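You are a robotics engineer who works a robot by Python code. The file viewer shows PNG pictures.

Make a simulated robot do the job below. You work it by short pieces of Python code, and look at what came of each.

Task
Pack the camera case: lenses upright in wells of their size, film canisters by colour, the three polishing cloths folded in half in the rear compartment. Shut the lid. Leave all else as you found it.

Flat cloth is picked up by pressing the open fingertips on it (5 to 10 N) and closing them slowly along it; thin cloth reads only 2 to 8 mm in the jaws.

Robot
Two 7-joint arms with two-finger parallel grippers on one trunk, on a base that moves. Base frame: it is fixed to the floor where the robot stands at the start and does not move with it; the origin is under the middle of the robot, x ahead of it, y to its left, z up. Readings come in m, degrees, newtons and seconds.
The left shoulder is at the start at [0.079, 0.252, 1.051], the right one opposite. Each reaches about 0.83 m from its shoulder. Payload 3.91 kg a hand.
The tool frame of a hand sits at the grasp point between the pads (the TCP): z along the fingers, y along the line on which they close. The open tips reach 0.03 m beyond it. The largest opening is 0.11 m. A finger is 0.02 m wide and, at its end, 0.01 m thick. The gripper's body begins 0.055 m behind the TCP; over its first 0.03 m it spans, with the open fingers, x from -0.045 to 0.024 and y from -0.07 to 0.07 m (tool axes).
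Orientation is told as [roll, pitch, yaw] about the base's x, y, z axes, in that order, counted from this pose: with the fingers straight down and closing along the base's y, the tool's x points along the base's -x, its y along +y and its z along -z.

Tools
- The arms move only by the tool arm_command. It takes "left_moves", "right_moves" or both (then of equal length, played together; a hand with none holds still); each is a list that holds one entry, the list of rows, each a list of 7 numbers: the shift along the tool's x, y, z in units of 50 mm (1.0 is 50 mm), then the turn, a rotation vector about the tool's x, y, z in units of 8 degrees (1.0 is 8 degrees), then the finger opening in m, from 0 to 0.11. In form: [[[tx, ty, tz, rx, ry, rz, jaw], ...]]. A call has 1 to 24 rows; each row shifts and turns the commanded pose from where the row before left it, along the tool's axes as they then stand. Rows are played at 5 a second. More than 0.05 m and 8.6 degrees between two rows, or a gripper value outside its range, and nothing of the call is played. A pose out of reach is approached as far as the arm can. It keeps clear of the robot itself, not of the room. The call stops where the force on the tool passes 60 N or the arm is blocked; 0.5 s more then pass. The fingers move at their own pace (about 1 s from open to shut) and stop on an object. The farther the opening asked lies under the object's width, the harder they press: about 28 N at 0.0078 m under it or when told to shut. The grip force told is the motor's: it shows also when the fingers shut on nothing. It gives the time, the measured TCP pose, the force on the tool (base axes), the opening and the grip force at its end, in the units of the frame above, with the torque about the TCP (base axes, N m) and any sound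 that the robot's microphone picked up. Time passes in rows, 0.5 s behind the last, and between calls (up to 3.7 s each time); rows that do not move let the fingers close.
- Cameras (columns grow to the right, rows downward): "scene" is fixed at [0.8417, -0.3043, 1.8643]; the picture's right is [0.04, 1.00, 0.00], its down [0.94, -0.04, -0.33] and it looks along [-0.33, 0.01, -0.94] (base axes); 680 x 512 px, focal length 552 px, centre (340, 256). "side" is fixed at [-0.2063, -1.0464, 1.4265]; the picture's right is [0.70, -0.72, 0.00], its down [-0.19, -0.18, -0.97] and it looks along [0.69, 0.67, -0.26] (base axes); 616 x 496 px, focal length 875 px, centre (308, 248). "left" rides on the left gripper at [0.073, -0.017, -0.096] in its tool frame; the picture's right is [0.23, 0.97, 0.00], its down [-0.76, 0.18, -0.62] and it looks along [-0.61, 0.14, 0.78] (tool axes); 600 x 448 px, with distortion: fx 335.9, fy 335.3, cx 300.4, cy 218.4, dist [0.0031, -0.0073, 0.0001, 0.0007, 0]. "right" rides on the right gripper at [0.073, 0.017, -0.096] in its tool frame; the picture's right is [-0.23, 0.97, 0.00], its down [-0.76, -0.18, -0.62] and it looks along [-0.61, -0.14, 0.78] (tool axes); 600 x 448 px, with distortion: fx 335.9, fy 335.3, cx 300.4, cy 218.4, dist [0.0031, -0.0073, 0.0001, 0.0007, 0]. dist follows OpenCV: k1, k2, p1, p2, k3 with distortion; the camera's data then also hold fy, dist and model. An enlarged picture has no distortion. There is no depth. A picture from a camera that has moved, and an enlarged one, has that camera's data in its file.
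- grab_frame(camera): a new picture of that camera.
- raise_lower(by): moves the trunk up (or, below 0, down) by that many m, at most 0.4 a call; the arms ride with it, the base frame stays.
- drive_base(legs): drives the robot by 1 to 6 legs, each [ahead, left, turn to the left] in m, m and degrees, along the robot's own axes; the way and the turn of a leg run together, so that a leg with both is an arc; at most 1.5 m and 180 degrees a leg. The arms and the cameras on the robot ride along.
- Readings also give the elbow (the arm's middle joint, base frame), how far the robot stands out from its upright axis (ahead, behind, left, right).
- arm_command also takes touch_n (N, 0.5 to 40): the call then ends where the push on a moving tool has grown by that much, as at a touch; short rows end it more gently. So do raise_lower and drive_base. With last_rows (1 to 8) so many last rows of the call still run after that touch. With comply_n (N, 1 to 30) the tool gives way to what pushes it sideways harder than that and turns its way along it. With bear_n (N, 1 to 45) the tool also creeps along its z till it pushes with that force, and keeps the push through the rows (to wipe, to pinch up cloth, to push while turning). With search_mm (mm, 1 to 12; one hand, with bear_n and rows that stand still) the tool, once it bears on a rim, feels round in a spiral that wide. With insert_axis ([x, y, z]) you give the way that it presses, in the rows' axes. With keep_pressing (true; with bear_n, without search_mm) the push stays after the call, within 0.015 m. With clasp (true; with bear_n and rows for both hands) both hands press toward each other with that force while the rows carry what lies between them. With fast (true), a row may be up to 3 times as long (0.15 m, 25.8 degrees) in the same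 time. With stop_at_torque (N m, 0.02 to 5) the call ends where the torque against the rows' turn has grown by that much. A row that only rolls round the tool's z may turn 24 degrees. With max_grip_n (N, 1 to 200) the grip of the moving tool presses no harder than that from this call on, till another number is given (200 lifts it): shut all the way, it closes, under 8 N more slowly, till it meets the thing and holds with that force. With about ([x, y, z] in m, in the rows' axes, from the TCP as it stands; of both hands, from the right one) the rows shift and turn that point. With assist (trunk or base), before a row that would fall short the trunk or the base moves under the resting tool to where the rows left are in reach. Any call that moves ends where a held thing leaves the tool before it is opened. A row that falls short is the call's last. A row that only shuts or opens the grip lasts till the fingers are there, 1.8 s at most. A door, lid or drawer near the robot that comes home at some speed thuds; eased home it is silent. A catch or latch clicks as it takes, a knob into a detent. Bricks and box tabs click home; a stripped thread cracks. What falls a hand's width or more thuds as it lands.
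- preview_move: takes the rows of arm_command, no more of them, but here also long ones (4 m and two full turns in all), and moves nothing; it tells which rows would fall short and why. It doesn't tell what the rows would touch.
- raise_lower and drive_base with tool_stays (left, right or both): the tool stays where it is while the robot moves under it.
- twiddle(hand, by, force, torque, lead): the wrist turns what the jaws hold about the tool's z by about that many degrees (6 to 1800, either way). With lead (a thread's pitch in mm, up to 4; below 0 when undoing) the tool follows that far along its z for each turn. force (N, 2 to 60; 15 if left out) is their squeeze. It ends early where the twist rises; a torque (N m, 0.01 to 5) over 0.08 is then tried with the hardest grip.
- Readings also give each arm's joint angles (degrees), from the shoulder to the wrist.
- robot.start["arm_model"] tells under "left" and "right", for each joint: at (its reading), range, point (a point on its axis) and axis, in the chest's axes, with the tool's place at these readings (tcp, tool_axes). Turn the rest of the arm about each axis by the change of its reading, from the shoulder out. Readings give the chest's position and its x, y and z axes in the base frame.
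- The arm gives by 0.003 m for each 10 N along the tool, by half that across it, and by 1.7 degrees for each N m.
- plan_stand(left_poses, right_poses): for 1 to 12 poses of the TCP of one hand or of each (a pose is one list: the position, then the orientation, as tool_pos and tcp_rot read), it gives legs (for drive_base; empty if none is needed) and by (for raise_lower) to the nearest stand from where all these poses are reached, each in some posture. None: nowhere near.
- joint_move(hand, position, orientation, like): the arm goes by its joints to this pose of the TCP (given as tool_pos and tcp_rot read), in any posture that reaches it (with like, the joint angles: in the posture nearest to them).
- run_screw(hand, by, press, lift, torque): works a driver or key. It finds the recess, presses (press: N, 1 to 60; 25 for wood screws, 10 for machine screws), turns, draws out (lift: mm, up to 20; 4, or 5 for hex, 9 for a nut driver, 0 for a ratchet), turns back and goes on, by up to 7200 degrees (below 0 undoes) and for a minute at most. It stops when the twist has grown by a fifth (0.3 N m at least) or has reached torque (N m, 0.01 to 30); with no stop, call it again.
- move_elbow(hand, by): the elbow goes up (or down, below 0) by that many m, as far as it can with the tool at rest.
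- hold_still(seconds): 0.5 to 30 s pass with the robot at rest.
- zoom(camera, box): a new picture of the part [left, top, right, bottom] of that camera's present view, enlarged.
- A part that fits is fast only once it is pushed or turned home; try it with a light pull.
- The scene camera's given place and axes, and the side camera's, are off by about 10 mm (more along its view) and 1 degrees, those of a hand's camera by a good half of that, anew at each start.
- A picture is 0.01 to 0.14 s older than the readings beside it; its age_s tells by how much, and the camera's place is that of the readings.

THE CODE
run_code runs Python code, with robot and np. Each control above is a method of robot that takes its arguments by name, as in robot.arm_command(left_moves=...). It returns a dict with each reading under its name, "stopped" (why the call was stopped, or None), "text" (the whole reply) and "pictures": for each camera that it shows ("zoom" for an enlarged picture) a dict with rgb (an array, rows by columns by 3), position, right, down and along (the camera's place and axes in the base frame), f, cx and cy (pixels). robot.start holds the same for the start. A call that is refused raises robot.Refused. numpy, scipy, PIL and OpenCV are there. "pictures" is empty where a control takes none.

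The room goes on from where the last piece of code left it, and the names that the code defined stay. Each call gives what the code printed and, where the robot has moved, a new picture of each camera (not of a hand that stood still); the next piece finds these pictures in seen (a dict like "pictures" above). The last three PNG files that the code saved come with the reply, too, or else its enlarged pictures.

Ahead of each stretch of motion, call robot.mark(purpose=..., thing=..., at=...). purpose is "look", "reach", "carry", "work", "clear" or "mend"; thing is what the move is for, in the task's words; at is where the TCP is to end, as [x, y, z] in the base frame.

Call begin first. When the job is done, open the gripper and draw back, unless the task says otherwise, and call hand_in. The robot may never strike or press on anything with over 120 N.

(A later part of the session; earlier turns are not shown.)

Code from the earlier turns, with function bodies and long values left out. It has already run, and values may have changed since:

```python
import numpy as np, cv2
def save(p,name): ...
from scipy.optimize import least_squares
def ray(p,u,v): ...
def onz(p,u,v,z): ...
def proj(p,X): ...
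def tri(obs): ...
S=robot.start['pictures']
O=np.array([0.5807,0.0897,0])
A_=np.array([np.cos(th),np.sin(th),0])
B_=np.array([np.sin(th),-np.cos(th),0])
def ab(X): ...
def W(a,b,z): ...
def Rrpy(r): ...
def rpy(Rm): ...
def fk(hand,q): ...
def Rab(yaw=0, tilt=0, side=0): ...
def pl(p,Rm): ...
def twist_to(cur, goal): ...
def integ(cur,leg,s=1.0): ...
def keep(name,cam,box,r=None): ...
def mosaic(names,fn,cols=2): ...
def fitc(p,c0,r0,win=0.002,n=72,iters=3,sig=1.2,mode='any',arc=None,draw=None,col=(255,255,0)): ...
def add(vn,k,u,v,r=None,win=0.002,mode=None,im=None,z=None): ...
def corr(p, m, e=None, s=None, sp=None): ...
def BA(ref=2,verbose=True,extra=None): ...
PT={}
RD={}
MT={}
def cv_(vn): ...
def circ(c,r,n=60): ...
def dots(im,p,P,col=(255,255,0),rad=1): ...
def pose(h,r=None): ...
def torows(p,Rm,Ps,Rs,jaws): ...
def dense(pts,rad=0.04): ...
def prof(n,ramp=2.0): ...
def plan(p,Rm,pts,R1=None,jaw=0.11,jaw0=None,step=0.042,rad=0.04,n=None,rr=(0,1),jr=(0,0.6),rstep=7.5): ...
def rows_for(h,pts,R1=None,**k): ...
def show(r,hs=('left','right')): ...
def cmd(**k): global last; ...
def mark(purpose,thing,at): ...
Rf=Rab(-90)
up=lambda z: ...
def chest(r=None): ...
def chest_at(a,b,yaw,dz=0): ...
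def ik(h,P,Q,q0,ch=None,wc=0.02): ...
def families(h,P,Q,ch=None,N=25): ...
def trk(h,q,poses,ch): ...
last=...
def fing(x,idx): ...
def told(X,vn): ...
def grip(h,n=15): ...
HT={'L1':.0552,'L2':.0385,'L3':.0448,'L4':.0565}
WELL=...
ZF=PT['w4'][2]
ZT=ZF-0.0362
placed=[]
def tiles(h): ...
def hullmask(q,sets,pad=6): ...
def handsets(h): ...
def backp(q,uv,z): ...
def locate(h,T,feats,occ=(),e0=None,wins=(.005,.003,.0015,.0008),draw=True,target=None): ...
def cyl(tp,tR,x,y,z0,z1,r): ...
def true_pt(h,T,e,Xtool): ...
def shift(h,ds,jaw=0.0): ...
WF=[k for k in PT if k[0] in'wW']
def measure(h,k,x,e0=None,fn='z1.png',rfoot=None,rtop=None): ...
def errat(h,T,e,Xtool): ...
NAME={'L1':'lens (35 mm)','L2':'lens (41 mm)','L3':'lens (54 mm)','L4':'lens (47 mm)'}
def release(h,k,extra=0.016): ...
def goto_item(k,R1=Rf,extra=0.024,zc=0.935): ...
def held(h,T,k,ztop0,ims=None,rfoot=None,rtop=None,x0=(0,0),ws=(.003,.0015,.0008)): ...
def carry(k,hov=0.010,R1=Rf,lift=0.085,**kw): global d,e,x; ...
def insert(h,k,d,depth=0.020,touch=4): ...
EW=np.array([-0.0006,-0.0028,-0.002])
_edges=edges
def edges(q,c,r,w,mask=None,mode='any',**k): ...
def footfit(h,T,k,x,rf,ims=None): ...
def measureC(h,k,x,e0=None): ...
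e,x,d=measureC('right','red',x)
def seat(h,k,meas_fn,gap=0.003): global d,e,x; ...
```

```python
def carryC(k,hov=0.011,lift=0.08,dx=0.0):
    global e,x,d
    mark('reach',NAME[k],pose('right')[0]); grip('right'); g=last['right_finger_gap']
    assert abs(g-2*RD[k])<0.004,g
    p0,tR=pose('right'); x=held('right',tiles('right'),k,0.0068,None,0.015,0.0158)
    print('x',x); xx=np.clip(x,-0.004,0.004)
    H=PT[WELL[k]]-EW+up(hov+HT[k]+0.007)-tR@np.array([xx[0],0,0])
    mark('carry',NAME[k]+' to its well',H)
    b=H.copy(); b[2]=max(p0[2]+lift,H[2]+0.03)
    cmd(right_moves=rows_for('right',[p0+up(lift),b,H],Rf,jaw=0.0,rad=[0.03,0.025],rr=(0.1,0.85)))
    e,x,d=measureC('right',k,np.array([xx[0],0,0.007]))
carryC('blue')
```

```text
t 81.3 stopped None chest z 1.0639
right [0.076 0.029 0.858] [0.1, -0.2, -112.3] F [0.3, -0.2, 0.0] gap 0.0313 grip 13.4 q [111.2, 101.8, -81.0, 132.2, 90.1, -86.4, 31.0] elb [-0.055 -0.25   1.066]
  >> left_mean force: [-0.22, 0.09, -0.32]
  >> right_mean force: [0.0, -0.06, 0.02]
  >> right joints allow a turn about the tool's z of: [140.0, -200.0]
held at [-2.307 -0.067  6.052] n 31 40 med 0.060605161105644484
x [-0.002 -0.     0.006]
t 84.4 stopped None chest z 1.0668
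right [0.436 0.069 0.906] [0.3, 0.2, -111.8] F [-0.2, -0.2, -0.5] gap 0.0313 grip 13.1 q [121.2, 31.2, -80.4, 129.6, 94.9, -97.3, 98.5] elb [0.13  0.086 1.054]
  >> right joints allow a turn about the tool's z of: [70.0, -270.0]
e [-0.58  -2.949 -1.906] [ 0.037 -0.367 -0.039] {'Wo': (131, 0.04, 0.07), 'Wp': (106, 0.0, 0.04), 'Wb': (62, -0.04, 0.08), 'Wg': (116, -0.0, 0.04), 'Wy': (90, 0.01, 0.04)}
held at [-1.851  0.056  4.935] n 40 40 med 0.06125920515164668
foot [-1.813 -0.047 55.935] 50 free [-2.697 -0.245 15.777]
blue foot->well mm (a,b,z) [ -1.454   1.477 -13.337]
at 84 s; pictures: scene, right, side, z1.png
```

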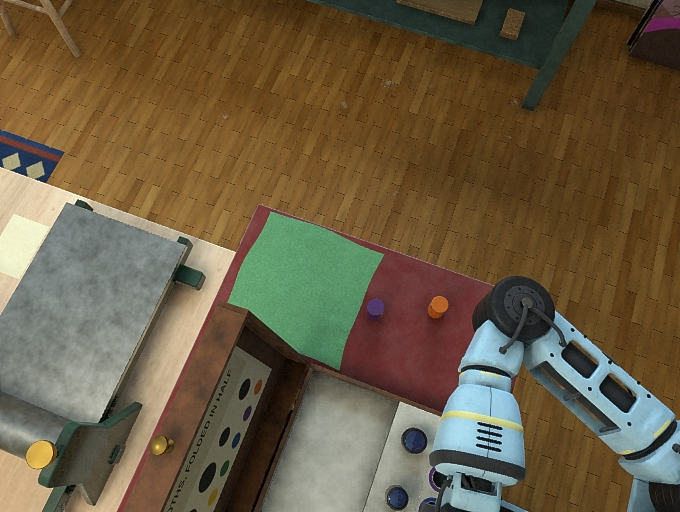

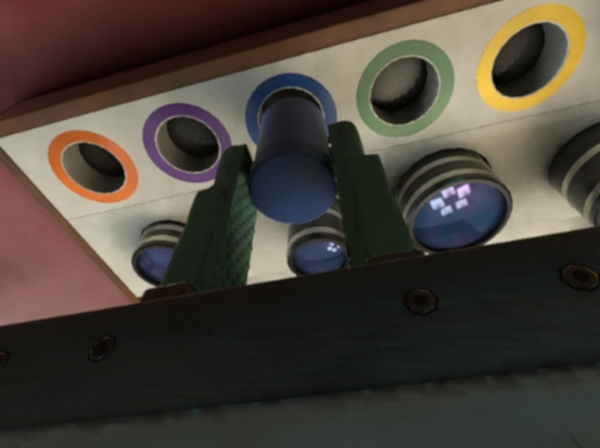

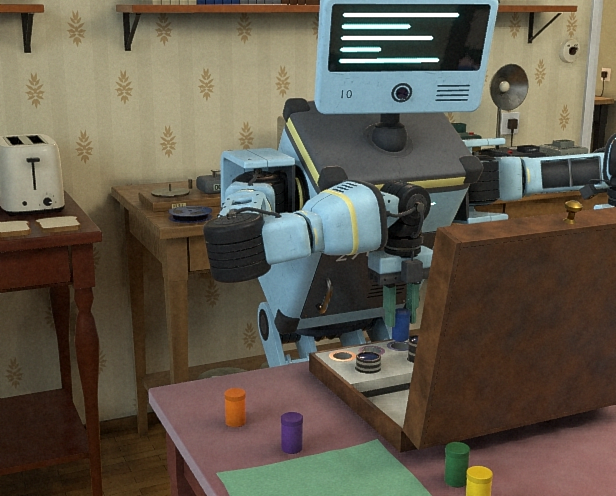

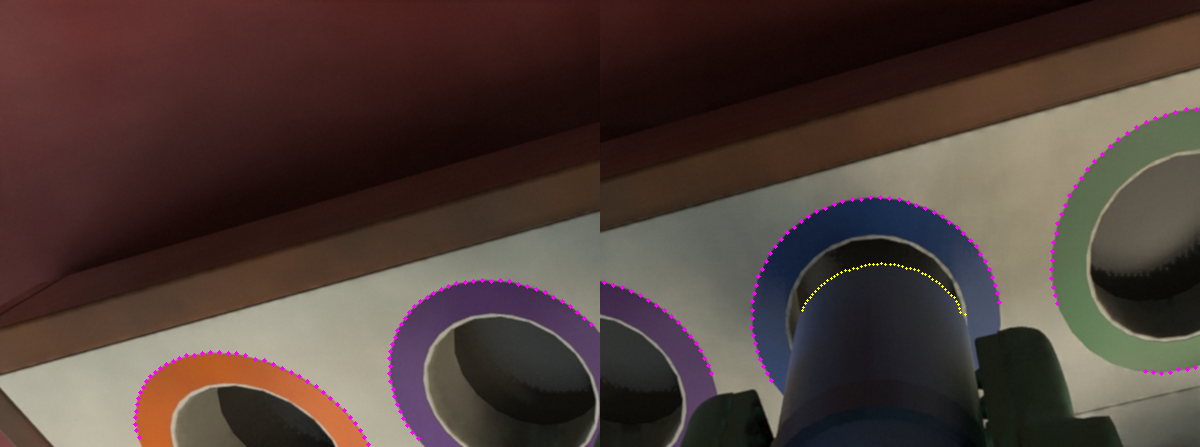

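```python
s=seat('right','blue',measureC)
assert s>0.015
release('right','blue',0.012)
goto_item('purple',extra=0.02,zc=0.94)
```

```text
t 85.1 stopped None chest z 1.0668
right [0.435 0.071 0.896] [0.3, 0.3, -111.8] F [0.0, -0.2, -0.6] gap 0.0313 grip 13.0 q [119.9, 31.7, -81.4, 129.6, 93.1, -96.7, 97.9] elb [0.127 0.085 1.047]
  >> right joints allow a turn about the tool's z of: [70.0, -270.0]
residual by arm [ 0.452 -0.48  -2.537]
e [-0.663 -2.928 -1.868] [ 0.018 -0.346 -0.014] {'Wo': (126, 0.04, 0.08), 'Wp': (108, -0.0, 0.04), 'Wb': (54, -0.04, 0.08), 'Wg': (120, 0.01, 0.04), 'Wy': (79, 0.01, 0.07)}
held at [-1.658  0.19   5.115] n 40 40 med 0.07378049562823101
foot [-1.573  0.124 56.115] 50 free [-2.239 -0.058 15.592]
blue foot->well mm (a,b,z) [ 0.37  -0.226 -2.427]
t 87.0 stopped stopped in row 5 (right hand): the force on the tool changed by as much as was asked; the commanded pose now lies on the row's line, as far along as the tool got chest z 1.0654
right [0.436 0.071 0.875] [0.3, 0.0, -111.8] F [-0.1, -0.4, 0.1] gap 0.0313 grip 13.3 q [119.0, 31.9, -84.1, 130.0, 90.0, -94.7, 98.0] elb [0.127 0.084 1.038]
  >> right joints allow a turn about the tool's z of: [70.0, -270.0]
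  >> stopped in row 5 (right hand): the force on the tool changed by as much as was asked; the commanded pose now lies on the row's line, as far along as the tool got
moved [  1.1  -0.3 -20.4] asked [ 0.513  0.173 -2.482] in by mm 17.91807312454008
t 87.6 stopped None chest z 1.0654
right [0.436 0.07  0.875] [0.3, 0.0, -111.8] F [0.1, -0.1, -0.4] gap 0.0433 grip 0.1 q [118.9, 31.9, -84.1, 130.2, 90.0, -94.7, 98.1] elb [0.127 0.084 1.038]
  >> left_mean force: [-0.12, 0.32, -0.05]
  >> right_mean force: [0.01, -0.14, -0.22]
  >> right joints allow a turn about the tool's z of: [70.0, -270.0]
t 90.9 stopped None chest z 1.0663
right [0.142 0.281 0.86 ] [-0.1, 0.2, -112.3] F [0.1, -0.1, -0.5] gap 0.0523 grip 0.1 q [114.5, 55.3, -78.7, 84.6, 84.9, -94.3, 29.1] elb [ 0.02  -0.001  1.031]
  >> right joints allow a turn about the tool's z of: [140.0, -200.0]
at 91 s; pictures: scene, right, side, z2.png, z1.png
```

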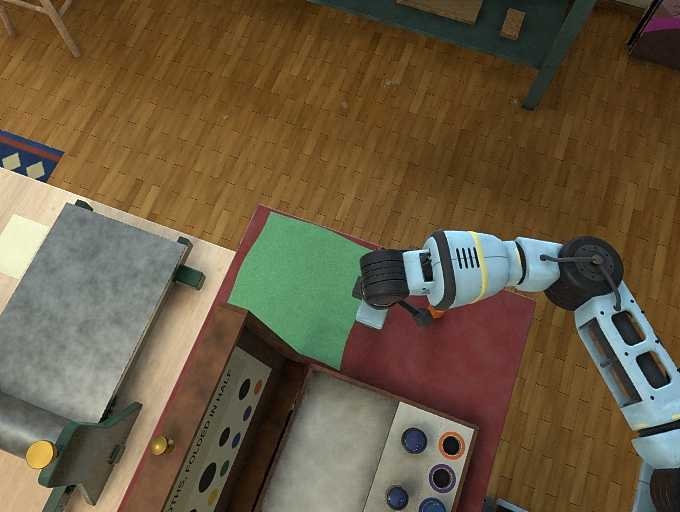

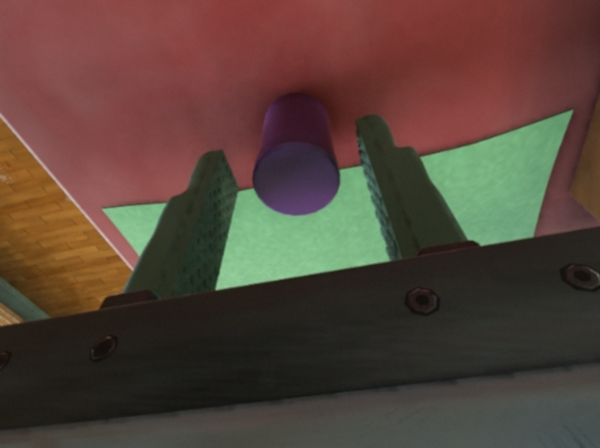

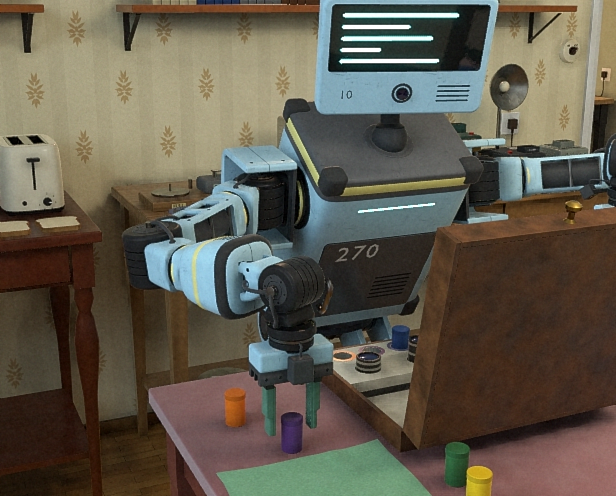

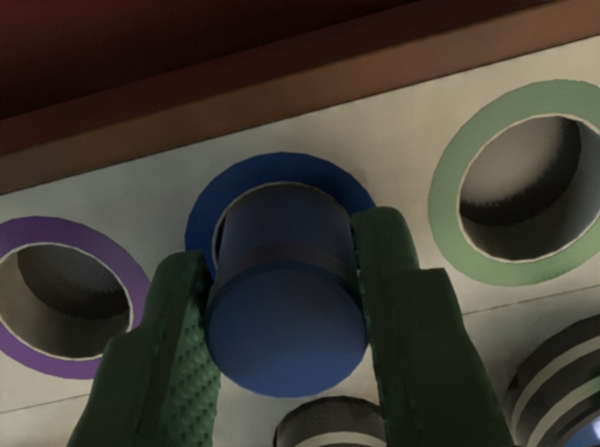

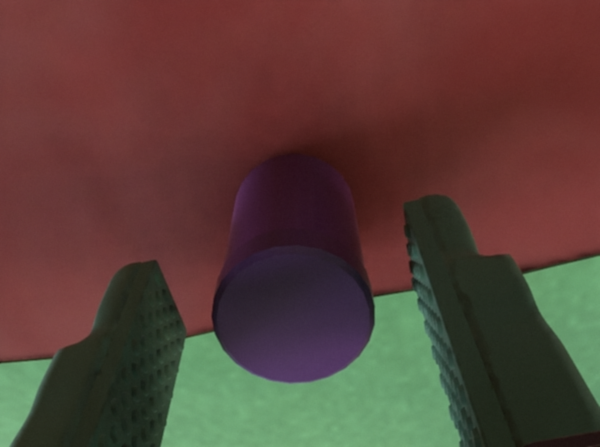

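```python
carryC('purple',lift=0.085)
```

```text
t 92.3 stopped None chest z 1.0663
right [0.142 0.281 0.86 ] [-0.1, 0.1, -111.9] F [-0.1, -0.3, -0.5] gap 0.0309 grip 12.6 q [114.5, 55.3, -78.6, 84.6, 84.9, -94.3, 28.7] elb [ 0.02  -0.001  1.031]
  >> left_mean force: [-0.14, 0.2, -0.22]
  >> right_mean force: [-0.04, -0.05, -0.27]
  >> right joints allow a turn about the tool's z of: [140.0, -200.0]
held at [-1.595  0.154  9.9  ] n 33 40 med 0.07523224777206475
x [-0.002  0.     0.01 ]
t 95.2 stopped None chest z 1.0645
right [0.38  0.071 0.905] [-0.3, 0.1, -111.9] F [0.1, 0.0, -0.6] gap 0.0309 grip 13.2 q [121.2, 42.1, -79.7, 134.0, 95.8, -97.7, 92.2] elb [0.076 0.053 1.052]
  >> right joints allow a turn about the tool's z of: [80.0, -260.0]
e [-0.361 -2.86  -1.869] [-0.015 -0.323 -0.041] {'Wo': (105, 0.04, 0.04), 'Wb': (57, -0.04, 0.08), 'Wp': (59, -0.04, 0.04), 'Wg': (82, 0.04, 0.08)}
held at [3.488 0.856 3.697] n 33 40 med 0.12793487584780544
foot [ 3.908  0.142 54.697] 48 free [ 3.219 -0.021 15.609]
purple foot->well mm (a,b,z) [ -1.873   5.792 -12.882]
at 95 s; pictures: scene, right, side, z1.png
```

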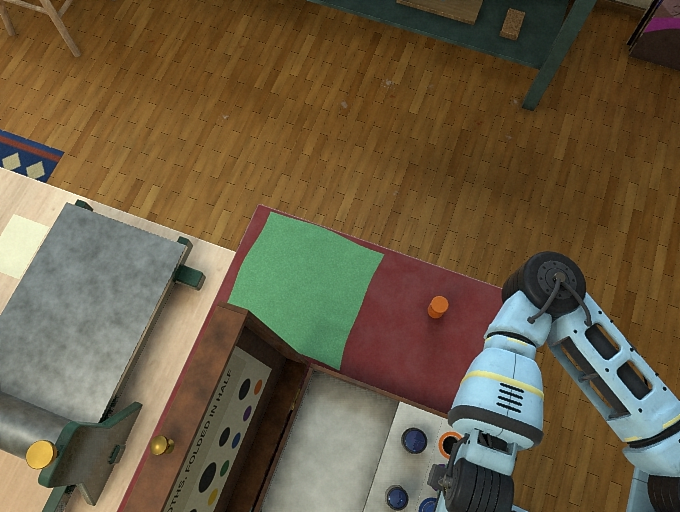

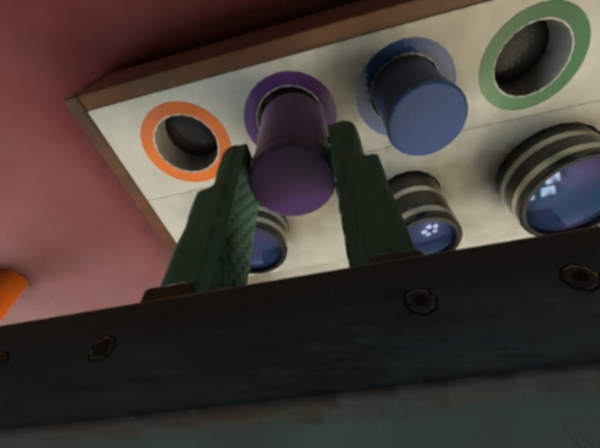

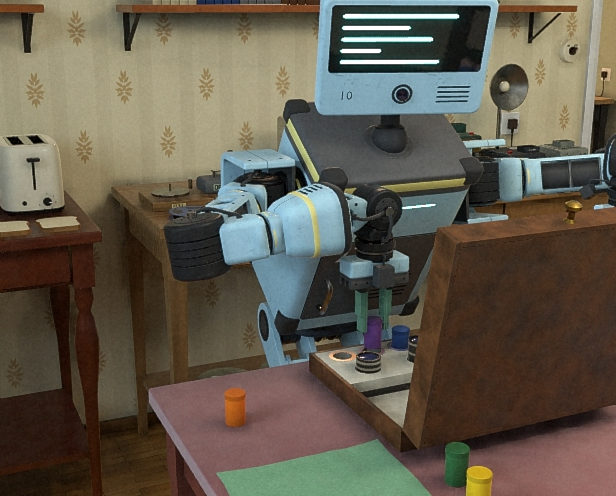

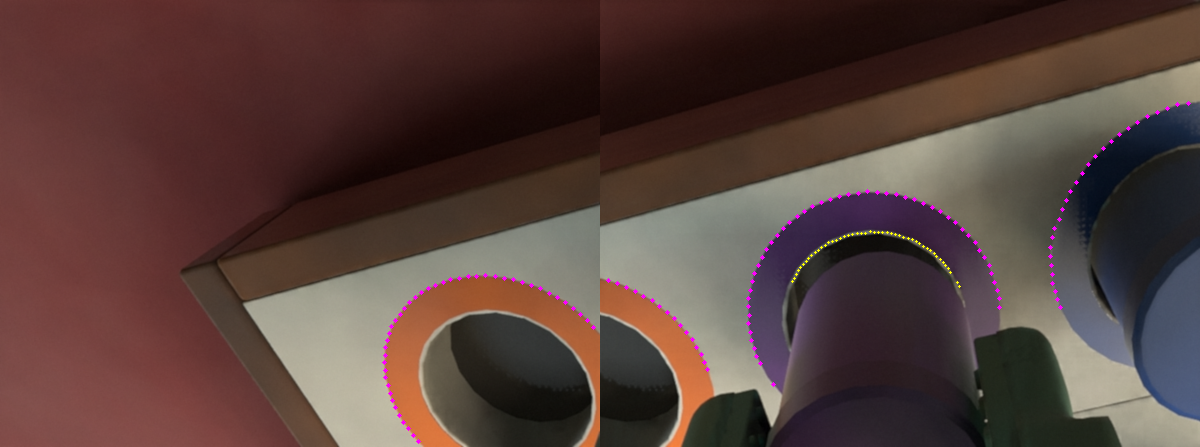

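```python
def tlc(h,p):
    tp,tR=pose(h); q=corr(p,MT[h]); A=dict(q); A.update(position=tR.T@(q['position']-tp),right=tR.T@q['right'],down=tR.T@q['down'],along=tR.T@q['along']); return A
def arcfit(A,c,r,a0,span,mode,ws,im=None):
    c=np.array(c,float)
    for w in ws:
        u=_edges(A,c,r,w,ts=a0+np.radians(np.linspace(-span,span,50)),mode=mode,thr=.3); E=backp(A,u,c[2])
        f=lambda y:(np.linalg.norm(E[:,:2]-y,axis=1)-r)/.0002
        c[:2]=least_squares(f,c[:2],loss='cauchy',x_scale=.001).x
    if im is not None:
        for v in u: cv2.circle(im,(int(v[0]),int(v[1])),1,(255,255,0),-1)
    return c,len(u),np.median(np.abs(f(c[:2])))*.2
def measureC(h,k,x,e0=None):
    tp,tR=pose(h); T=tiles(h)
    e,ims=locate(h,T,[w for w in WF if w[0]=='W'],occ=[cyl(tp,tR,x[0],x[1],x[2],x[2]+HT[k],RD[k])],e0=e0,wins=(.005,.003,.0015,.0008) if e0 is None else (.002,.0012,.0008))
    A,B=tlc(h,T[1]),tlc(h,T[4]); ca=np.arctan2(*A['position'][[1,0]])
    t=arcfit(B,x,0.0158,ca+np.pi,55,'any',(.002,.001,.0006),ims[4])
    f=arcfit(A,t[0]+up(HT[k]),0.015,ca,55,'down',(.0016,.001,.0006),ims[1])
    print('top',t[0]*1000,t[1:],'foot',f[0]*1000,f[1:])
    foot=true_pt(h,T,e,f[0]); d=PT[WELL[k]]-foot; print(k,'foot->well mm (a,b,z)',np.array([d@A_,d@B_,d[2]])*1000)
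    mosaic([ims[1],ims[4]],'z1.png',2)
    return e,t[0],d
e,x,d=measureC('right','purple',np.array([0,0,0.007]),e)
```

```text
e [-0.357 -2.878 -1.862] [-0.008 -0.323 -0.041] {'Wo': (105, 0.04, 0.04), 'Wb': (57, -0.04, 0.08), 'Wp': (58, -0.02, 0.04), 'Wg': (82, 0.04, 0.08)}
top [0.489 0.458 7.   ] (49, np.float64(0.05822395644575554)) foot [-0.616  0.27  58.   ] (49, np.float64(0.02619218683564198))
purple foot->well mm (a,b,z) [-2.009  1.281 -9.564]
at 95 s; pictures: z1.png
```

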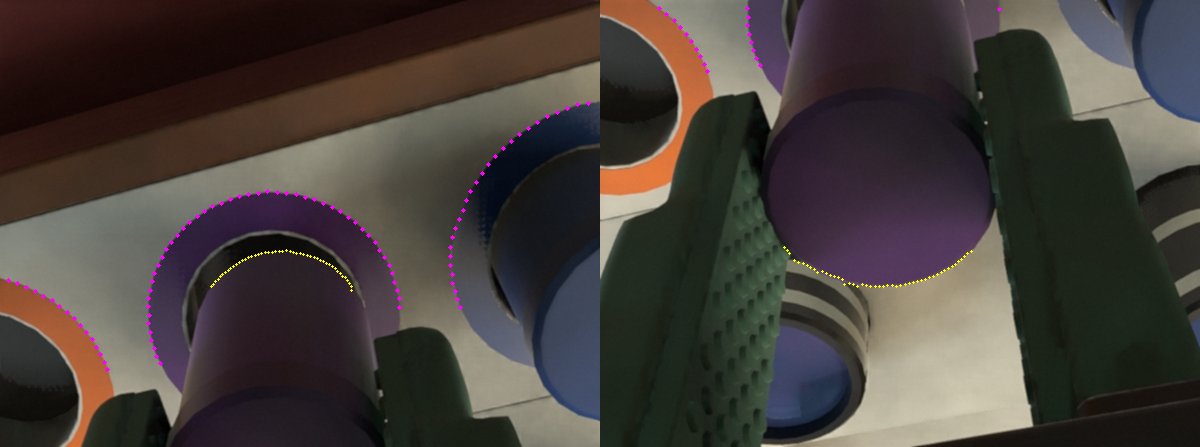

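```python
x=np.array([-0.0003,0.0003,0.007])
_m=measureC
s=seat('right','purple',lambda h,k,x_,e_: _m(h,k,np.array([-0.0003,0.0003,0.007]),e_))
assert s>0.015
release('right','purple',0.009)
goto_item('orange',extra=0.02,zc=0.94)
```

```text
t 95.8 stopped None chest z 1.0645
right [0.378 0.072 0.898] [-0.3, 0.2, -111.9] F [-0.1, 0.2, -0.4] gap 0.0309 grip 13.1 q [120.4, 42.6, -80.2, 134.1, 94.6, -97.3, 91.6] elb [0.074 0.052 1.048]
  >> right joints allow a turn about the tool's z of: [80.0, -260.0]
residual by arm [ 0.066  0.011 -3.064]
e [-0.534 -2.696 -1.94 ] [-0.    -0.334 -0.011] {'Wo': (102, 0.04, 0.04), 'Wb': (58, -0.05, 0.05), 'Wp': (59, -0.04, 0.04), 'Wg': (70, 0.05, 0.08)}
top [ 0.119 -0.498  7.   ] (39, np.float64(0.25504779297345903)) foot [-0.626  0.411 58.   ] (50, np.float64(0.055161599533660316))
purple foot->well mm (a,b,z) [ 0.105  0.227 -2.969]
t 97.6 stopped stopped in row 5 (right hand): the force on the tool changed by as much as was asked; the commanded pose now lies on the row's line, as far along as the tool got chest z 1.0645
right [0.379 0.072 0.879] [-0.2, 0.1, -111.9] F [-0.1, 0.1, 0.5] gap 0.0309 grip 12.5 q [118.0, 42.8, -81.8, 134.4, 91.2, -96.2, 91.5] elb [0.074 0.051 1.036]
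  >> right joints allow a turn about the tool's z of: [80.0, -260.0]
  >> stopped in row 5 (right hand): the force on the tool changed by as much as was asked; the commanded pose now lies on the row's line, as far along as the tool got
moved [  0.2  -0.1 -19.3] asked [ 0.035 -0.142 -3.016] in by mm 16.28356919844032
t 98.2 stopped None chest z 1.0645
right [0.379 0.072 0.879] [-0.2, 0.1, -111.9] F [0.1, 0.2, -0.3] gap 0.04 grip 0.0 q [118.0, 42.8, -81.8, 134.4, 91.2, -96.2, 91.5] elb [0.074 0.051 1.036]
  >> left_mean force: [-0.09, -0.16, -0.26]
  >> right_mean force: [-0.16, 0.09, -0.08]
  >> right joints allow a turn about the tool's z of: [80.0, -260.0]
t 100.9 stopped None chest z 1.0647
right [0.094 0.171 0.859] [0.1, 0.0, -111.9] F [0.0, 0.2, -0.2] gap 0.052 grip 0.0 q [110.1, 76.3, -76.2, 107.7, 87.7, -92.3, 31.0] elb [-0.04  -0.107  1.038]
  >> right joints allow a turn about the tool's z of: [140.0, -200.0]
at 101 s; pictures: scene, right, side, z2.png, z1.png
```

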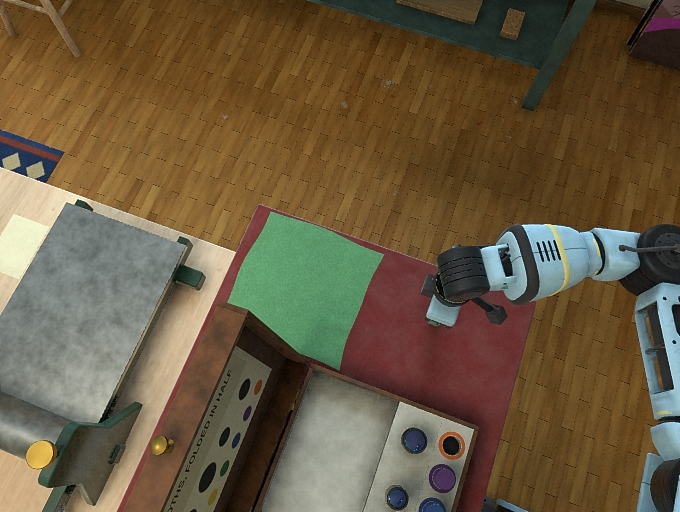

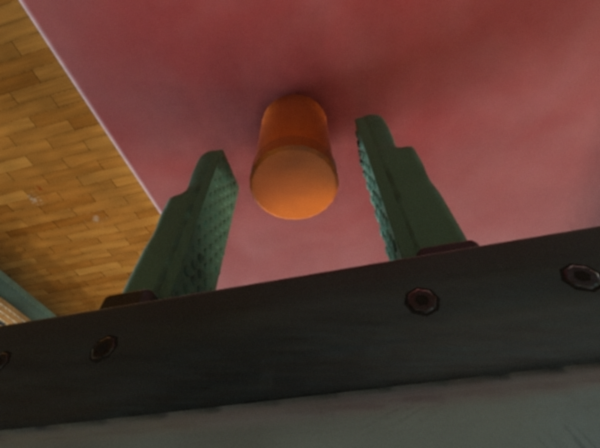

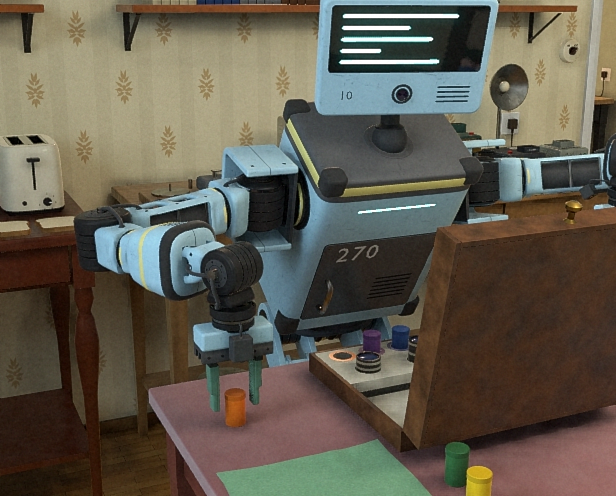

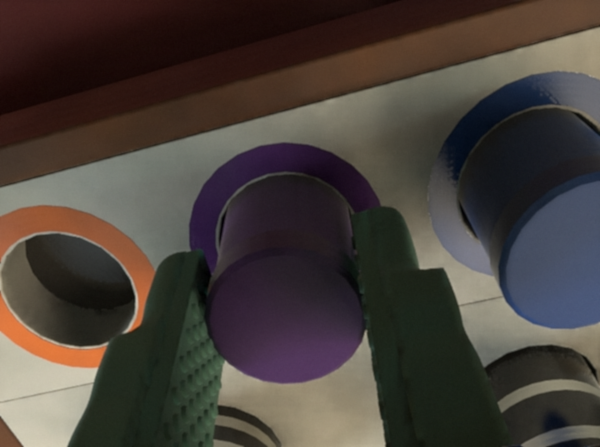

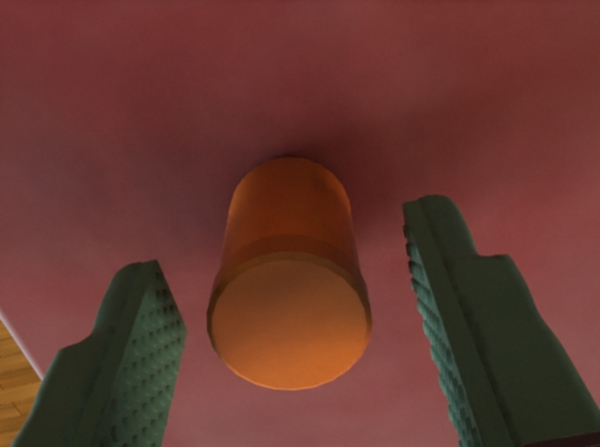

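```python
k='orange'
mark('reach',NAME[k],pose('right')[0]); grip('right')
p0,tR=pose('right'); x=np.array([-0.0012,0.0002,0.006])
H=PT['Wo']-EW+up(0.011+HT[k]+0.006)-tR@np.array([x[0],0,0])-0.0016*A_+0.001*B_
mark('carry',NAME[k]+' to its well',H)
b=H.copy(); b[2]=p0[2]+0.075
cmd(right_moves=rows_for('right',[p0+up(0.075),b,H],Rf,jaw=0.0,rad=[0.03,0.025]))
e,x,d=measureC('right',k,x)
```

```text
t 102.3 stopped None chest z 1.0646
right [0.094 0.171 0.859] [0.1, 0.0, -112.3] F [-0.2, 0.1, 0.0] gap 0.0313 grip 13.2 q [110.0, 76.3, -76.1, 107.6, 87.7, -92.3, 31.3] elb [-0.04  -0.107  1.038]
  >> left_mean force: [0.16, -0.12, -0.15]
  >> right_mean force: [-0.2, 0.09, -0.2]
  >> right joints allow a turn about the tool's z of: [140.0, -200.0]
t 104.7 stopped None chest z 1.064
right [0.321 0.071 0.905] [0.0, 0.0, -111.8] F [-0.3, 0.2, -0.5] gap 0.0313 grip 13.1 q [118.7, 54.3, -76.3, 136.9, 96.0, -98.8, 82.7] elb [0.024 0.005 1.045]
  >> right joints allow a turn about the tool's z of: [90.0, -250.0]
e [ 0.283 -2.309 -1.856] [-0.084 -0.131 -0.076] {'Wo': (60, 0.0, 0.04), 'Wp': (69, -0.0, 0.08), 'Wb': (52, 0.0, 0.04)}
top [-0.196  0.344  6.   ] (47, np.float64(0.04395500456062795)) foot [-0.581  0.323 57.   ] (50, np.float64(0.060911167786028425))
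orange foot->well mm (a,b,z) [  0.32    1.136 -10.724]
at 105 s; pictures: scene, right, side, z1.png
```

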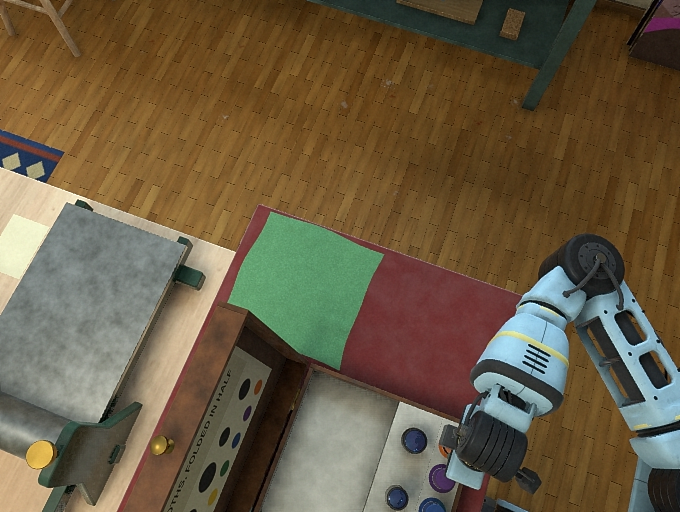

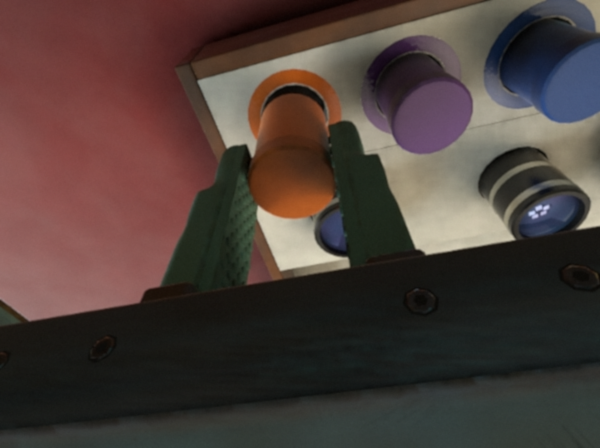

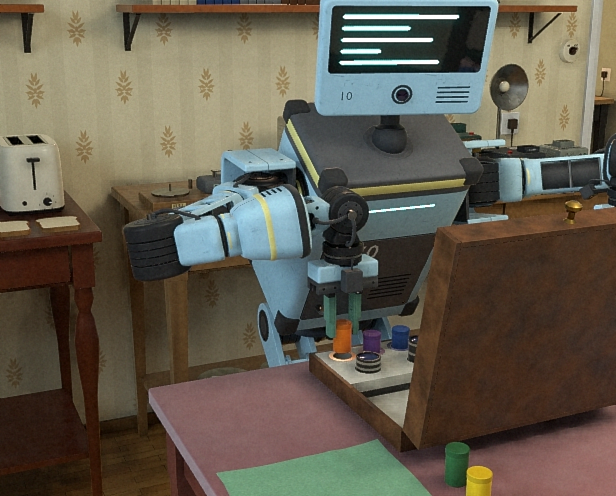

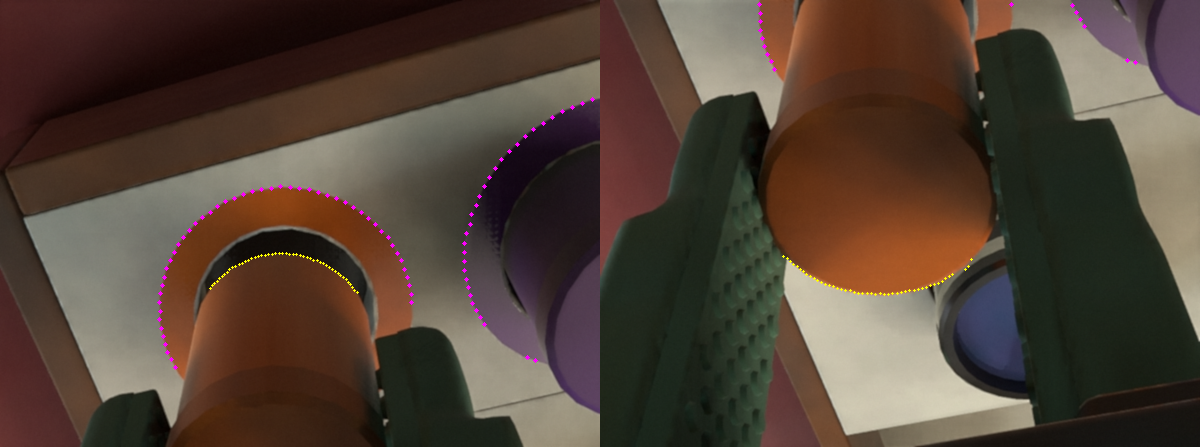

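```python
s=seat('right','orange',lambda h,k,x_,e_: _m(h,k,np.array([-0.0004,0.0003,0.006]),e_))
assert s>0.015
release('right','orange',0.009)
```

```text
t 105.5 stopped None chest z 1.064
right [0.321 0.073 0.898] [0.0, 0.1, -111.8] F [-0.5, 0.1, -0.6] gap 0.0313 grip 13.3 q [117.8, 54.4, -76.9, 136.8, 94.7, -98.3, 82.4] elb [0.024 0.004 1.041]
  >> right joints allow a turn about the tool's z of: [90.0, -250.0]
residual by arm [ 0.148 -0.089 -3.924]
e [ 0.11  -2.287 -1.927] [-0.051 -0.136 -0.082] {'Wo': (60, 0.0, 0.04), 'Wp': (58, 0.0, 0.07), 'Wb': (49, 0.01, 0.06)}
top [-0.119  0.621  6.   ] (50, np.float64(0.054896029363477386)) foot [-0.56   0.529 57.   ] (50, np.float64(0.06153454947655044))
orange foot->well mm (a,b,z) [ 0.138  0.075 -3.818]
t 107.3 stopped stopped in row 5 (right hand): the force on the tool changed by as much as was asked; the commanded pose now lies on the row's line, as far along as the tool got chest z 1.0654
right [0.322 0.073 0.877] [0.1, 0.0, -111.8] F [-0.2, -0.1, 0.2] gap 0.0313 grip 12.7 q [115.8, 54.7, -79.7, 137.1, 90.7, -96.0, 82.1] elb [0.023 0.002 1.034]
  >> right joints allow a turn about the tool's z of: [90.0, -250.0]
  >> stopped in row 5 (right hand): the force on the tool changed by as much as was asked; the commanded pose now lies on the row's line, as far along as the tool got
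moved [  0.2  -0.4 -20.9] asked [ 0.136 -0.047 -3.871] in by mm 17.02888955438614
t 107.8 stopped None chest z 1.0654
right [0.322 0.073 0.877] [0.1, 0.0, -111.8] F [-0.2, 0.5, -0.3] gap 0.0403 grip 0.1 q [115.8, 54.7, -79.7, 137.1, 90.7, -96.0, 82.1] elb [0.023 0.002 1.034]
  >> left_mean force: [-0.04, 0.07, 0.12]
  >> right_mean force: [-0.15, 0.19, -0.12]
  >> right joints allow a turn about the tool's z of: [90.0, -250.0]
at 108 s; pictures: scene, right, side, z1.png, z2.png
```

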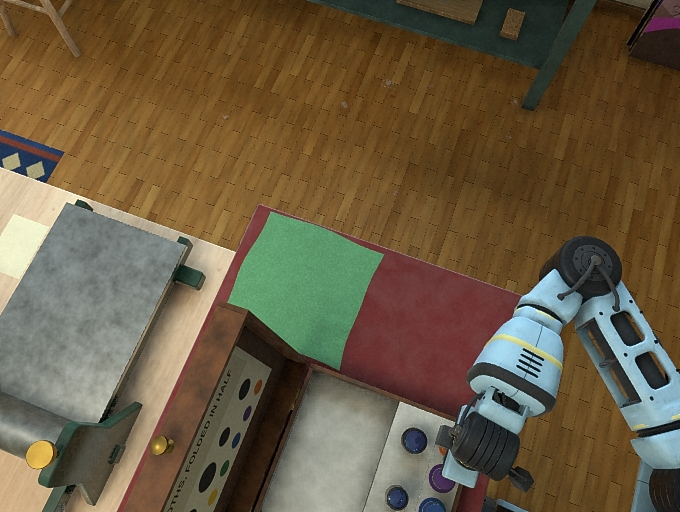

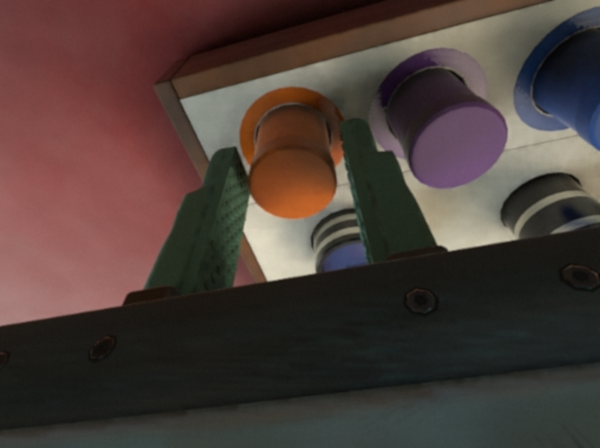

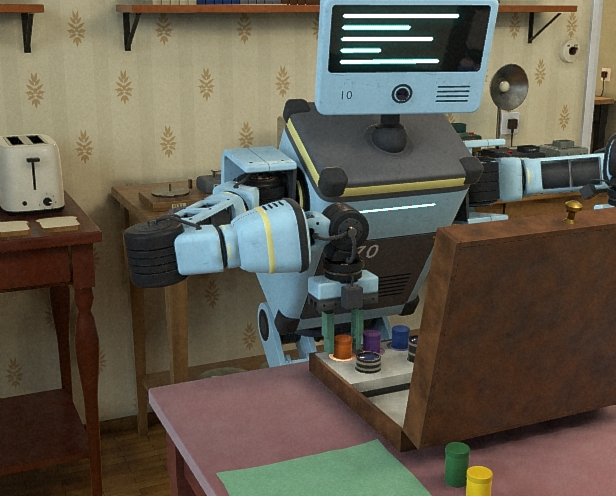

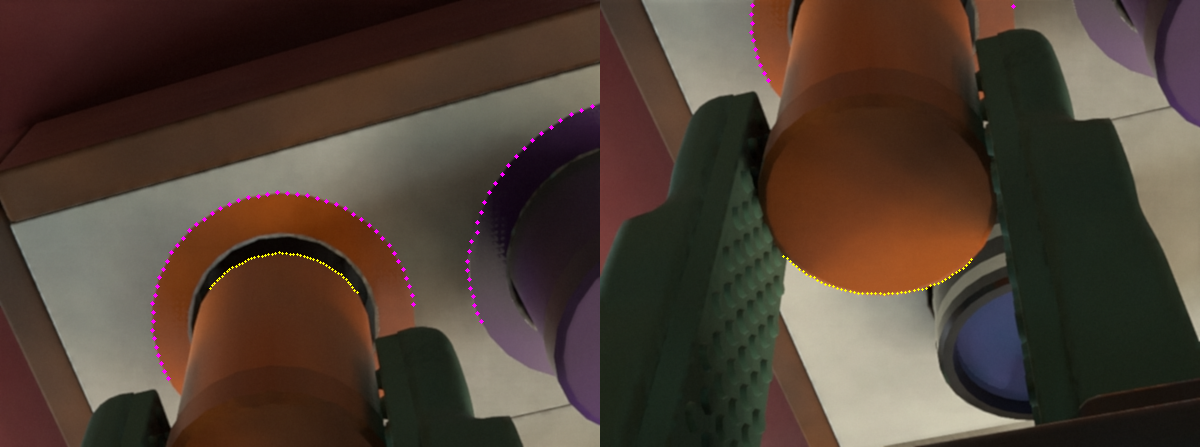

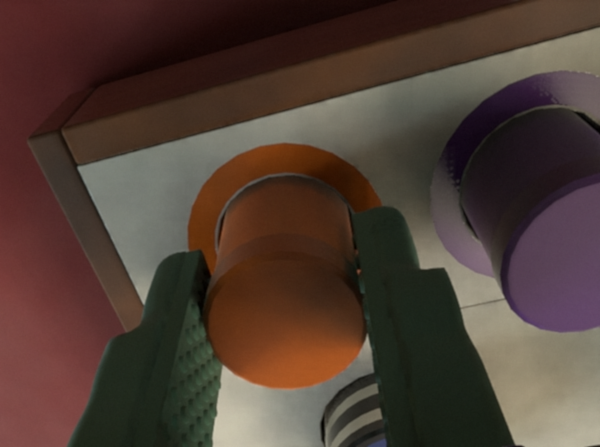

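```python
tp,tR=pose('right')
def boxedges(x,y,z,n=12):
    P=[]
    for t in np.linspace(0,1,n):
        for a in(0,1):
            for b in(0,1):
                P+= [[x[0]+t*(x[1]-x[0]),y[a],z[b]],[x[a],y[0]+t*(y[1]-y[0]),z[b]],[x[a],y[b],z[0]+t*(z[1]-z[0])]]
    return np.array(P)
HB={'body':((-.026,.026),(-.062,.062),(-.105,-.055)),'motor':((-.045,-.02),(-.018,.018),(-.095,-.055)),'cam':((.058,.095),(-.002,.036),(-.118,-.082))}
ims=[]
for cam,box in(('side',[230,160,450,370]),('scene',[400,340,580,512])):
    p=keep('tmp',cam,box); q=corr(p,MT[cam]); im=p['rgb'].copy()
    for (nm,b),c in zip(HB.items(),((255,0,0),(0,255,0),(255,255,0))): dots(im,q,tp+boxedges(*b)@tR.T,c)
    Cp,Cr=chest(); pts=fk('right',last['right_joint angles'])[2]@Cr.T+Cp
    for P in pts: dots(im,q,P,(255,0,255),4)
    for s_ in(0.25,0.45,0.65): dots(im,q,circ(pts[5]+(pts[3]-pts[5])*s_,0.056,40),(0,255,255))
    dots(im,q,circ(pts[5],0.056,40),(0,255,255))
    ims.append(im)
mosaic(ims,'z1.png')
```

```text
at 108 s; pictures: z1.png
```

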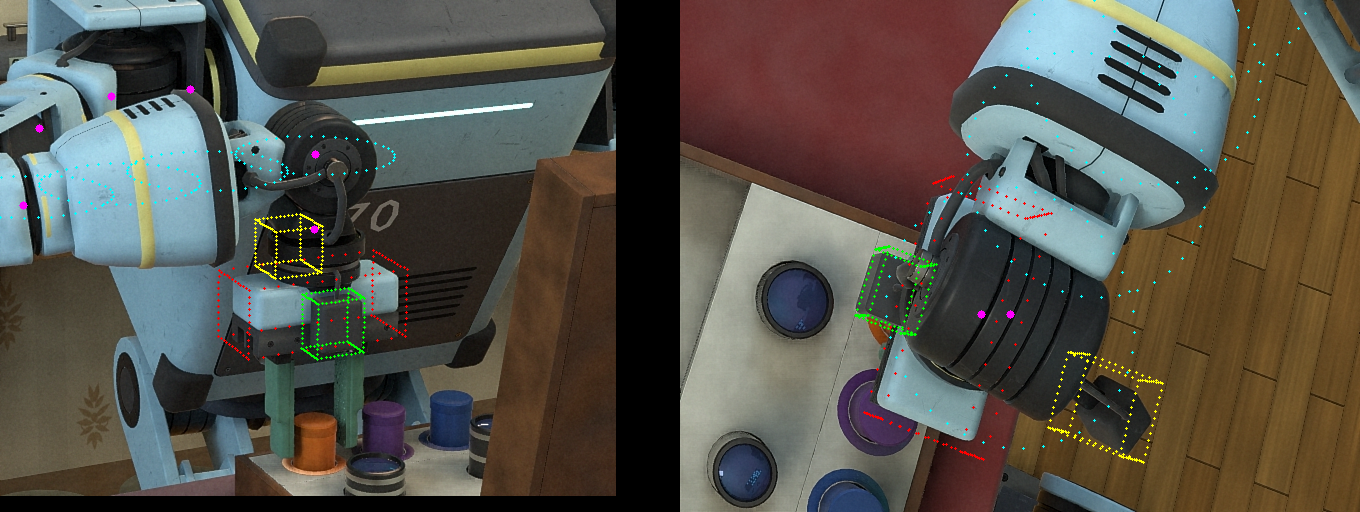

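```python
lidang=np.radians(12.8); LU=np.array([0,np.sin(lidang),np.cos(lidang)]); LN=np.array([0,np.cos(lidang),-np.sin(lidang)])
def ab_(P): P=np.atleast_2d(P)-O; return np.stack([P@A_,P@B_,P[:,2]],-1)
def boxd(Q,lo,hi):
    dd=np.maximum(np.array(lo)-Q,Q-np.array(hi)); return np.linalg.norm(np.maximum(dd,0),axis=1)+np.minimum(dd.max(1),0)
def lidd(P):
    Q=ab_(P)-np.array([0,0.361,0.837]); Q=np.stack([Q[:,0],Q@LN,Q@LU],-1); return boxd(Q,[0.276,0,0],[0.655,0.047,0.323])
def cyld(P,c,r,z0,z1):
    dr=np.linalg.norm(P[:,:2]-c[:2],axis=1)-r; dz=np.maximum(z0-P[:,2],P[:,2]-z1)
    return np.hypot(np.maximum(dr,0),np.maximum(dz,0))+np.minimum(np.maximum(dr,dz),0)
def handpts(h,gap):
    s=1 if h=='right' else -1; g=gap/2
    bs=[((-.025,.025),(-max(.056,g+.02),max(.056,g+.02)),(-.105,-.055)),((-.046,-.02),(-.018,.018),(-.095,-.055)),((.058,.095),tuple(sorted((-.002*s,.036*s))),(-.118,-.082)),((-.033,.033),(-.033,.033),(-.15,-.105))]
    for y in(1,-1): bs+=[((-.01,.01),tuple(sorted((y*g,y*(g+.011)))),(0,.029)),((-.01,.01),tuple(sorted((y*g,y*(g+.018)))),(-.055,0))]
    return np.vstack([boxedges(*b,n=9) for b in bs])
def clear(h,P,Q,gap,pts=None,skip=(),others=()):
    X=P+handpts(h,gap)@Q.T; o={}
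    o['lid']=lidd(X).min(); o['tab']=X[:,2].min()-ZT; o['case']=boxd(ab_(X),[.275,.036,.79],[.655,.362,.838]).min()
    ds=[cyld(X,PT[WELL[k]],RD[k],.8,ZF-.018+HT[k]).min() for k in placed if k not in skip]+[cyld(X,PT[k],.016,.79,.85).min() for k in others]
    o['items']=min(ds)
    if pts is not None:
        u=(pts[3]-pts[5])/np.linalg.norm(pts[3]-pts[5])
        C=np.array([pts[5]+u*s for s in(0,.04,.08,.11,.14,.17,.21,.26,.31)]); r_=np.array([.053,.045,.066,.066,.064,.055,.045,.045,.055])
        o['arm']=(lidd(C)-r_).min()
    return {k:round(float(v)*1000) for k,v in o.items()}
def grasp_tcp(top,Q,depth=0.012,along=0.016):
    # point on the canister's axis 'depth' under its top sits 'along' beyond the TCP
    return top-up(depth)-Q[:,2]*along
ql=np.array([130,10,-100,95,80,-90,110.])
chS=chest_at(-0.21,0.45,0)
for tilt in(30,40,50):
    for psi in(-10,0,15,30,45):
        Q=Rab(psi,tilt); P=grasp_tcp(PT['green'],Q); q,er,m,pts=ik('left',P,Q,ql,chS)
        print(tilt,psi,clear('left',P,Q,.046,pts),q.round(),round(er,3),ab(pts[3]))
for tilt in(30,40,50):
    for psi in(0,-20,-40):
        Q=Rab(psi,tilt); o=[]
        for w in('Wg','Wy'):
            P=grasp_tcp(PT[w]+up(.033),Q); q,er,m,pts=ik('left',P,Q,np.array([114,41,-70,56,81,-63,-8.]),chS); o+=[clear('left',P,Q,.04),q.round()[3],round(er,3)]
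        print('place',tilt,psi,o)
```

```text
30 -10 {'lid': -20, 'tab': 22, 'case': 51, 'items': 244, 'arm': 17} [125.  16. -98. 109.  59. -80.  88.] 0.0 [0.194 0.133 1.058]
30 0 {'lid': -18, 'tab': 22, 'case': 54, 'items': 250, 'arm': 12} [ 127.   13. -100.  107.   61.  -83.   99.] 0.0 [0.197 0.152 1.069]
30 15 {'lid': -7, 'tab': 22, 'case': 57, 'items': 258, 'arm': 4} [ 130.    7. -103.  103.   66.  -88.  113.] 0.0 [0.198 0.182 1.085]
30 30 {'lid': 1, 'tab': 22, 'case': 57, 'items': 261, 'arm': -3} [ 132.    3. -105.   96.   72.  -91.  125.] 0.0 [0.197 0.21  1.096]
30 45 {'lid': 11, 'tab': 22, 'case': 59, 'items': 264, 'arm': -14} [ 133.   -2. -107.   89.   79.  -94.  135.] 0.0 [0.194 0.235 1.102]
40 -10 {'lid': -15, 'tab': 22, 'case': 51, 'items': 244, 'arm': 38} [ 123.   17. -100.  115.   45.  -82.   95.] 0.0 [0.194 0.129 1.047]
40 0 {'lid': -5, 'tab': 22, 'case': 53, 'items': 252, 'arm': 31} [ 126.   12. -103.  112.   49.  -86.  106.] 0.0 [0.198 0.156 1.064]
40 15 {'lid': 3, 'tab': 22, 'case': 57, 'items': 260, 'arm': 25} [ 130.    5. -107.  106.   57.  -91.  120.] 0.0 [0.199 0.196 1.086]
40 30 {'lid': 8, 'tab': 22, 'case': 57, 'items': 260, 'arm': 16} [ 133.   -1. -109.   98.   66.  -95.  131.] 0.0 [0.195 0.232 1.099]
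40 45 {'lid': 12, 'tab': 22, 'case': 59, 'items': 264, 'arm': 5} [ 134.   -7. -111.   89.   76.  -98.  139.] 0.0 [0.19  0.262 1.104]
50 -10 {'lid': -7, 'tab': 23, 'case': 46, 'items': 244, 'arm': 55} [ 120.   17. -103.  119.   31.  -86.  100.] 0.0 [0.193 0.129 1.03 ]
50 0 {'lid': -2, 'tab': 23, 'case': 53, 'items': 253, 'arm': 48} [ 125.   11. -107.  115.   37.  -91.  112.] 0.0 [0.199 0.163 1.055]
50 15 {'lid': 4, 'tab': 23, 'case': 57, 'items': 260, 'arm': 39} [ 130.    2. -111.  108.   49.  -96.  126.] 0.0 [0.198 0.213 1.084]
50 30 {'lid': 9, 'tab': 23, 'case': 56, 'items': 260, 'arm': 31} [ 133.   -5. -113.   99.   61. -100.  136.] 0.0 [0.192 0.255 1.098]
50 45 {'lid': 11, 'tab': 23, 'case': 58, 'items': 263, 'arm': 20} [ 134.  -11. -115.   88.   72. -103.  142.] 0.0 [0.184 0.288 1.1  ]
place 30 0 [{'lid': 240, 'tab': 41, 'case': 2, 'items': 7}, np.float64(77.0), np.float64(0.0), {'lid': 241, 'tab': 41, 'case': 2, 'items': 8}, np.float64(56.0), np.float64(0.0)]
place 30 -20 [{'lid': 253, 'tab': 41, 'case': 2, 'items': 8}, np.float64(72.0), np.float64(0.0), {'lid': 253, 'tab': 41, 'case': 2, 'items': 10}, np.float64(49.0), np.float64(0.0)]
place 30 -40 [{'lid': 254, 'tab': 41, 'case': 2, 'items': 8}, np.float64(62.0), np.float64(0.0), {'lid': 254, 'tab': 41, 'case': 2, 'items': 13}, np.float64(30.0), np.float64(0.0)]
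place 40 0 [{'lid': 238, 'tab': 41, 'case': 2, 'items': 6}, np.float64(86.0), np.float64(0.0), {'lid': 238, 'tab': 41, 'case': 2, 'items': 6}, np.float64(67.0), np.float64(0.0)]
place 40 -20 [{'lid': 253, 'tab': 41, 'case': 2, 'items': 7}, np.float64(79.0), np.float64(0.0), {'lid': 253, 'tab': 41, 'case': 2, 'items': 9}, np.float64(60.0), np.float64(0.0)]
place 40 -40 [{'lid': 253, 'tab': 41, 'case': 2, 'items': 4}, np.float64(67.0), np.float64(0.0), {'lid': 254, 'tab': 41, 'case': 2, 'items': 12}, np.float64(42.0), np.float64(0.0)]
place 50 0 [{'lid': 235, 'tab': 41, 'case': 2, 'items': -5}, np.float64(92.0), np.float64(0.0), {'lid': 236, 'tab': 41, 'case': 2, 'items': -5}, np.float64(75.0), np.float64(0.0)]
place 50 -20 [{'lid': 253, 'tab': 41, 'case': 2, 'items': -1}, np.float64(85.0), np.float64(0.0), {'lid': 253, 'tab': 41, 'case': 2, 'items': -1}, np.float64(67.0), np.float64(0.0)]
place 50 -40 [{'lid': 253, 'tab': 41, 'case': 2, 'items': -1}, np.float64(71.0), np.float64(0.0), {'lid': 254, 'tab': 41, 'case': 2, 'items': 11}, np.float64(48.0), np.float64(0.0)]
at 108 s; pictures: none, as the robot has not moved
```

```python
keep('l4fa','left',[60,100,230,227]); keep('l4fb','left',[370,165,540,292])
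mosaic(['l4fa','l4fb'],'z1.png')
q=cv_('sc'); print(ab(onz(q,530,107,0)),ab(onz(q,310,2,0.15)),ab(onz(q,236,252,0.78)),ab(onz(q,0,168,0.78)),ab(onz(q,203,275,0.86)))
X,er=tri([(cv_('sc'),203,273),(corr(dict(S['right'],cam='right'),MT['right']),191,146)]); print('press end',ab(X),er)
X,er=tri([(cv_('sc'),80,201),(corr(dict(S['right'],cam='right'),MT['right']),2,101)]); print('press end2',ab(X),er)
```

```text
[-1.037  0.01   0.   ] [-1.076  0.943  0.15 ] [0.118 0.592 0.78 ] [0.125 1.149 0.78 ] [0.202 0.606 0.86 ]
press end [0.159 0.677 0.656] [0.002, 0.002]
press end2 [0.107 1.013 0.671] [0.0052, 0.0052]
at 108 s; pictures: z1.png
```

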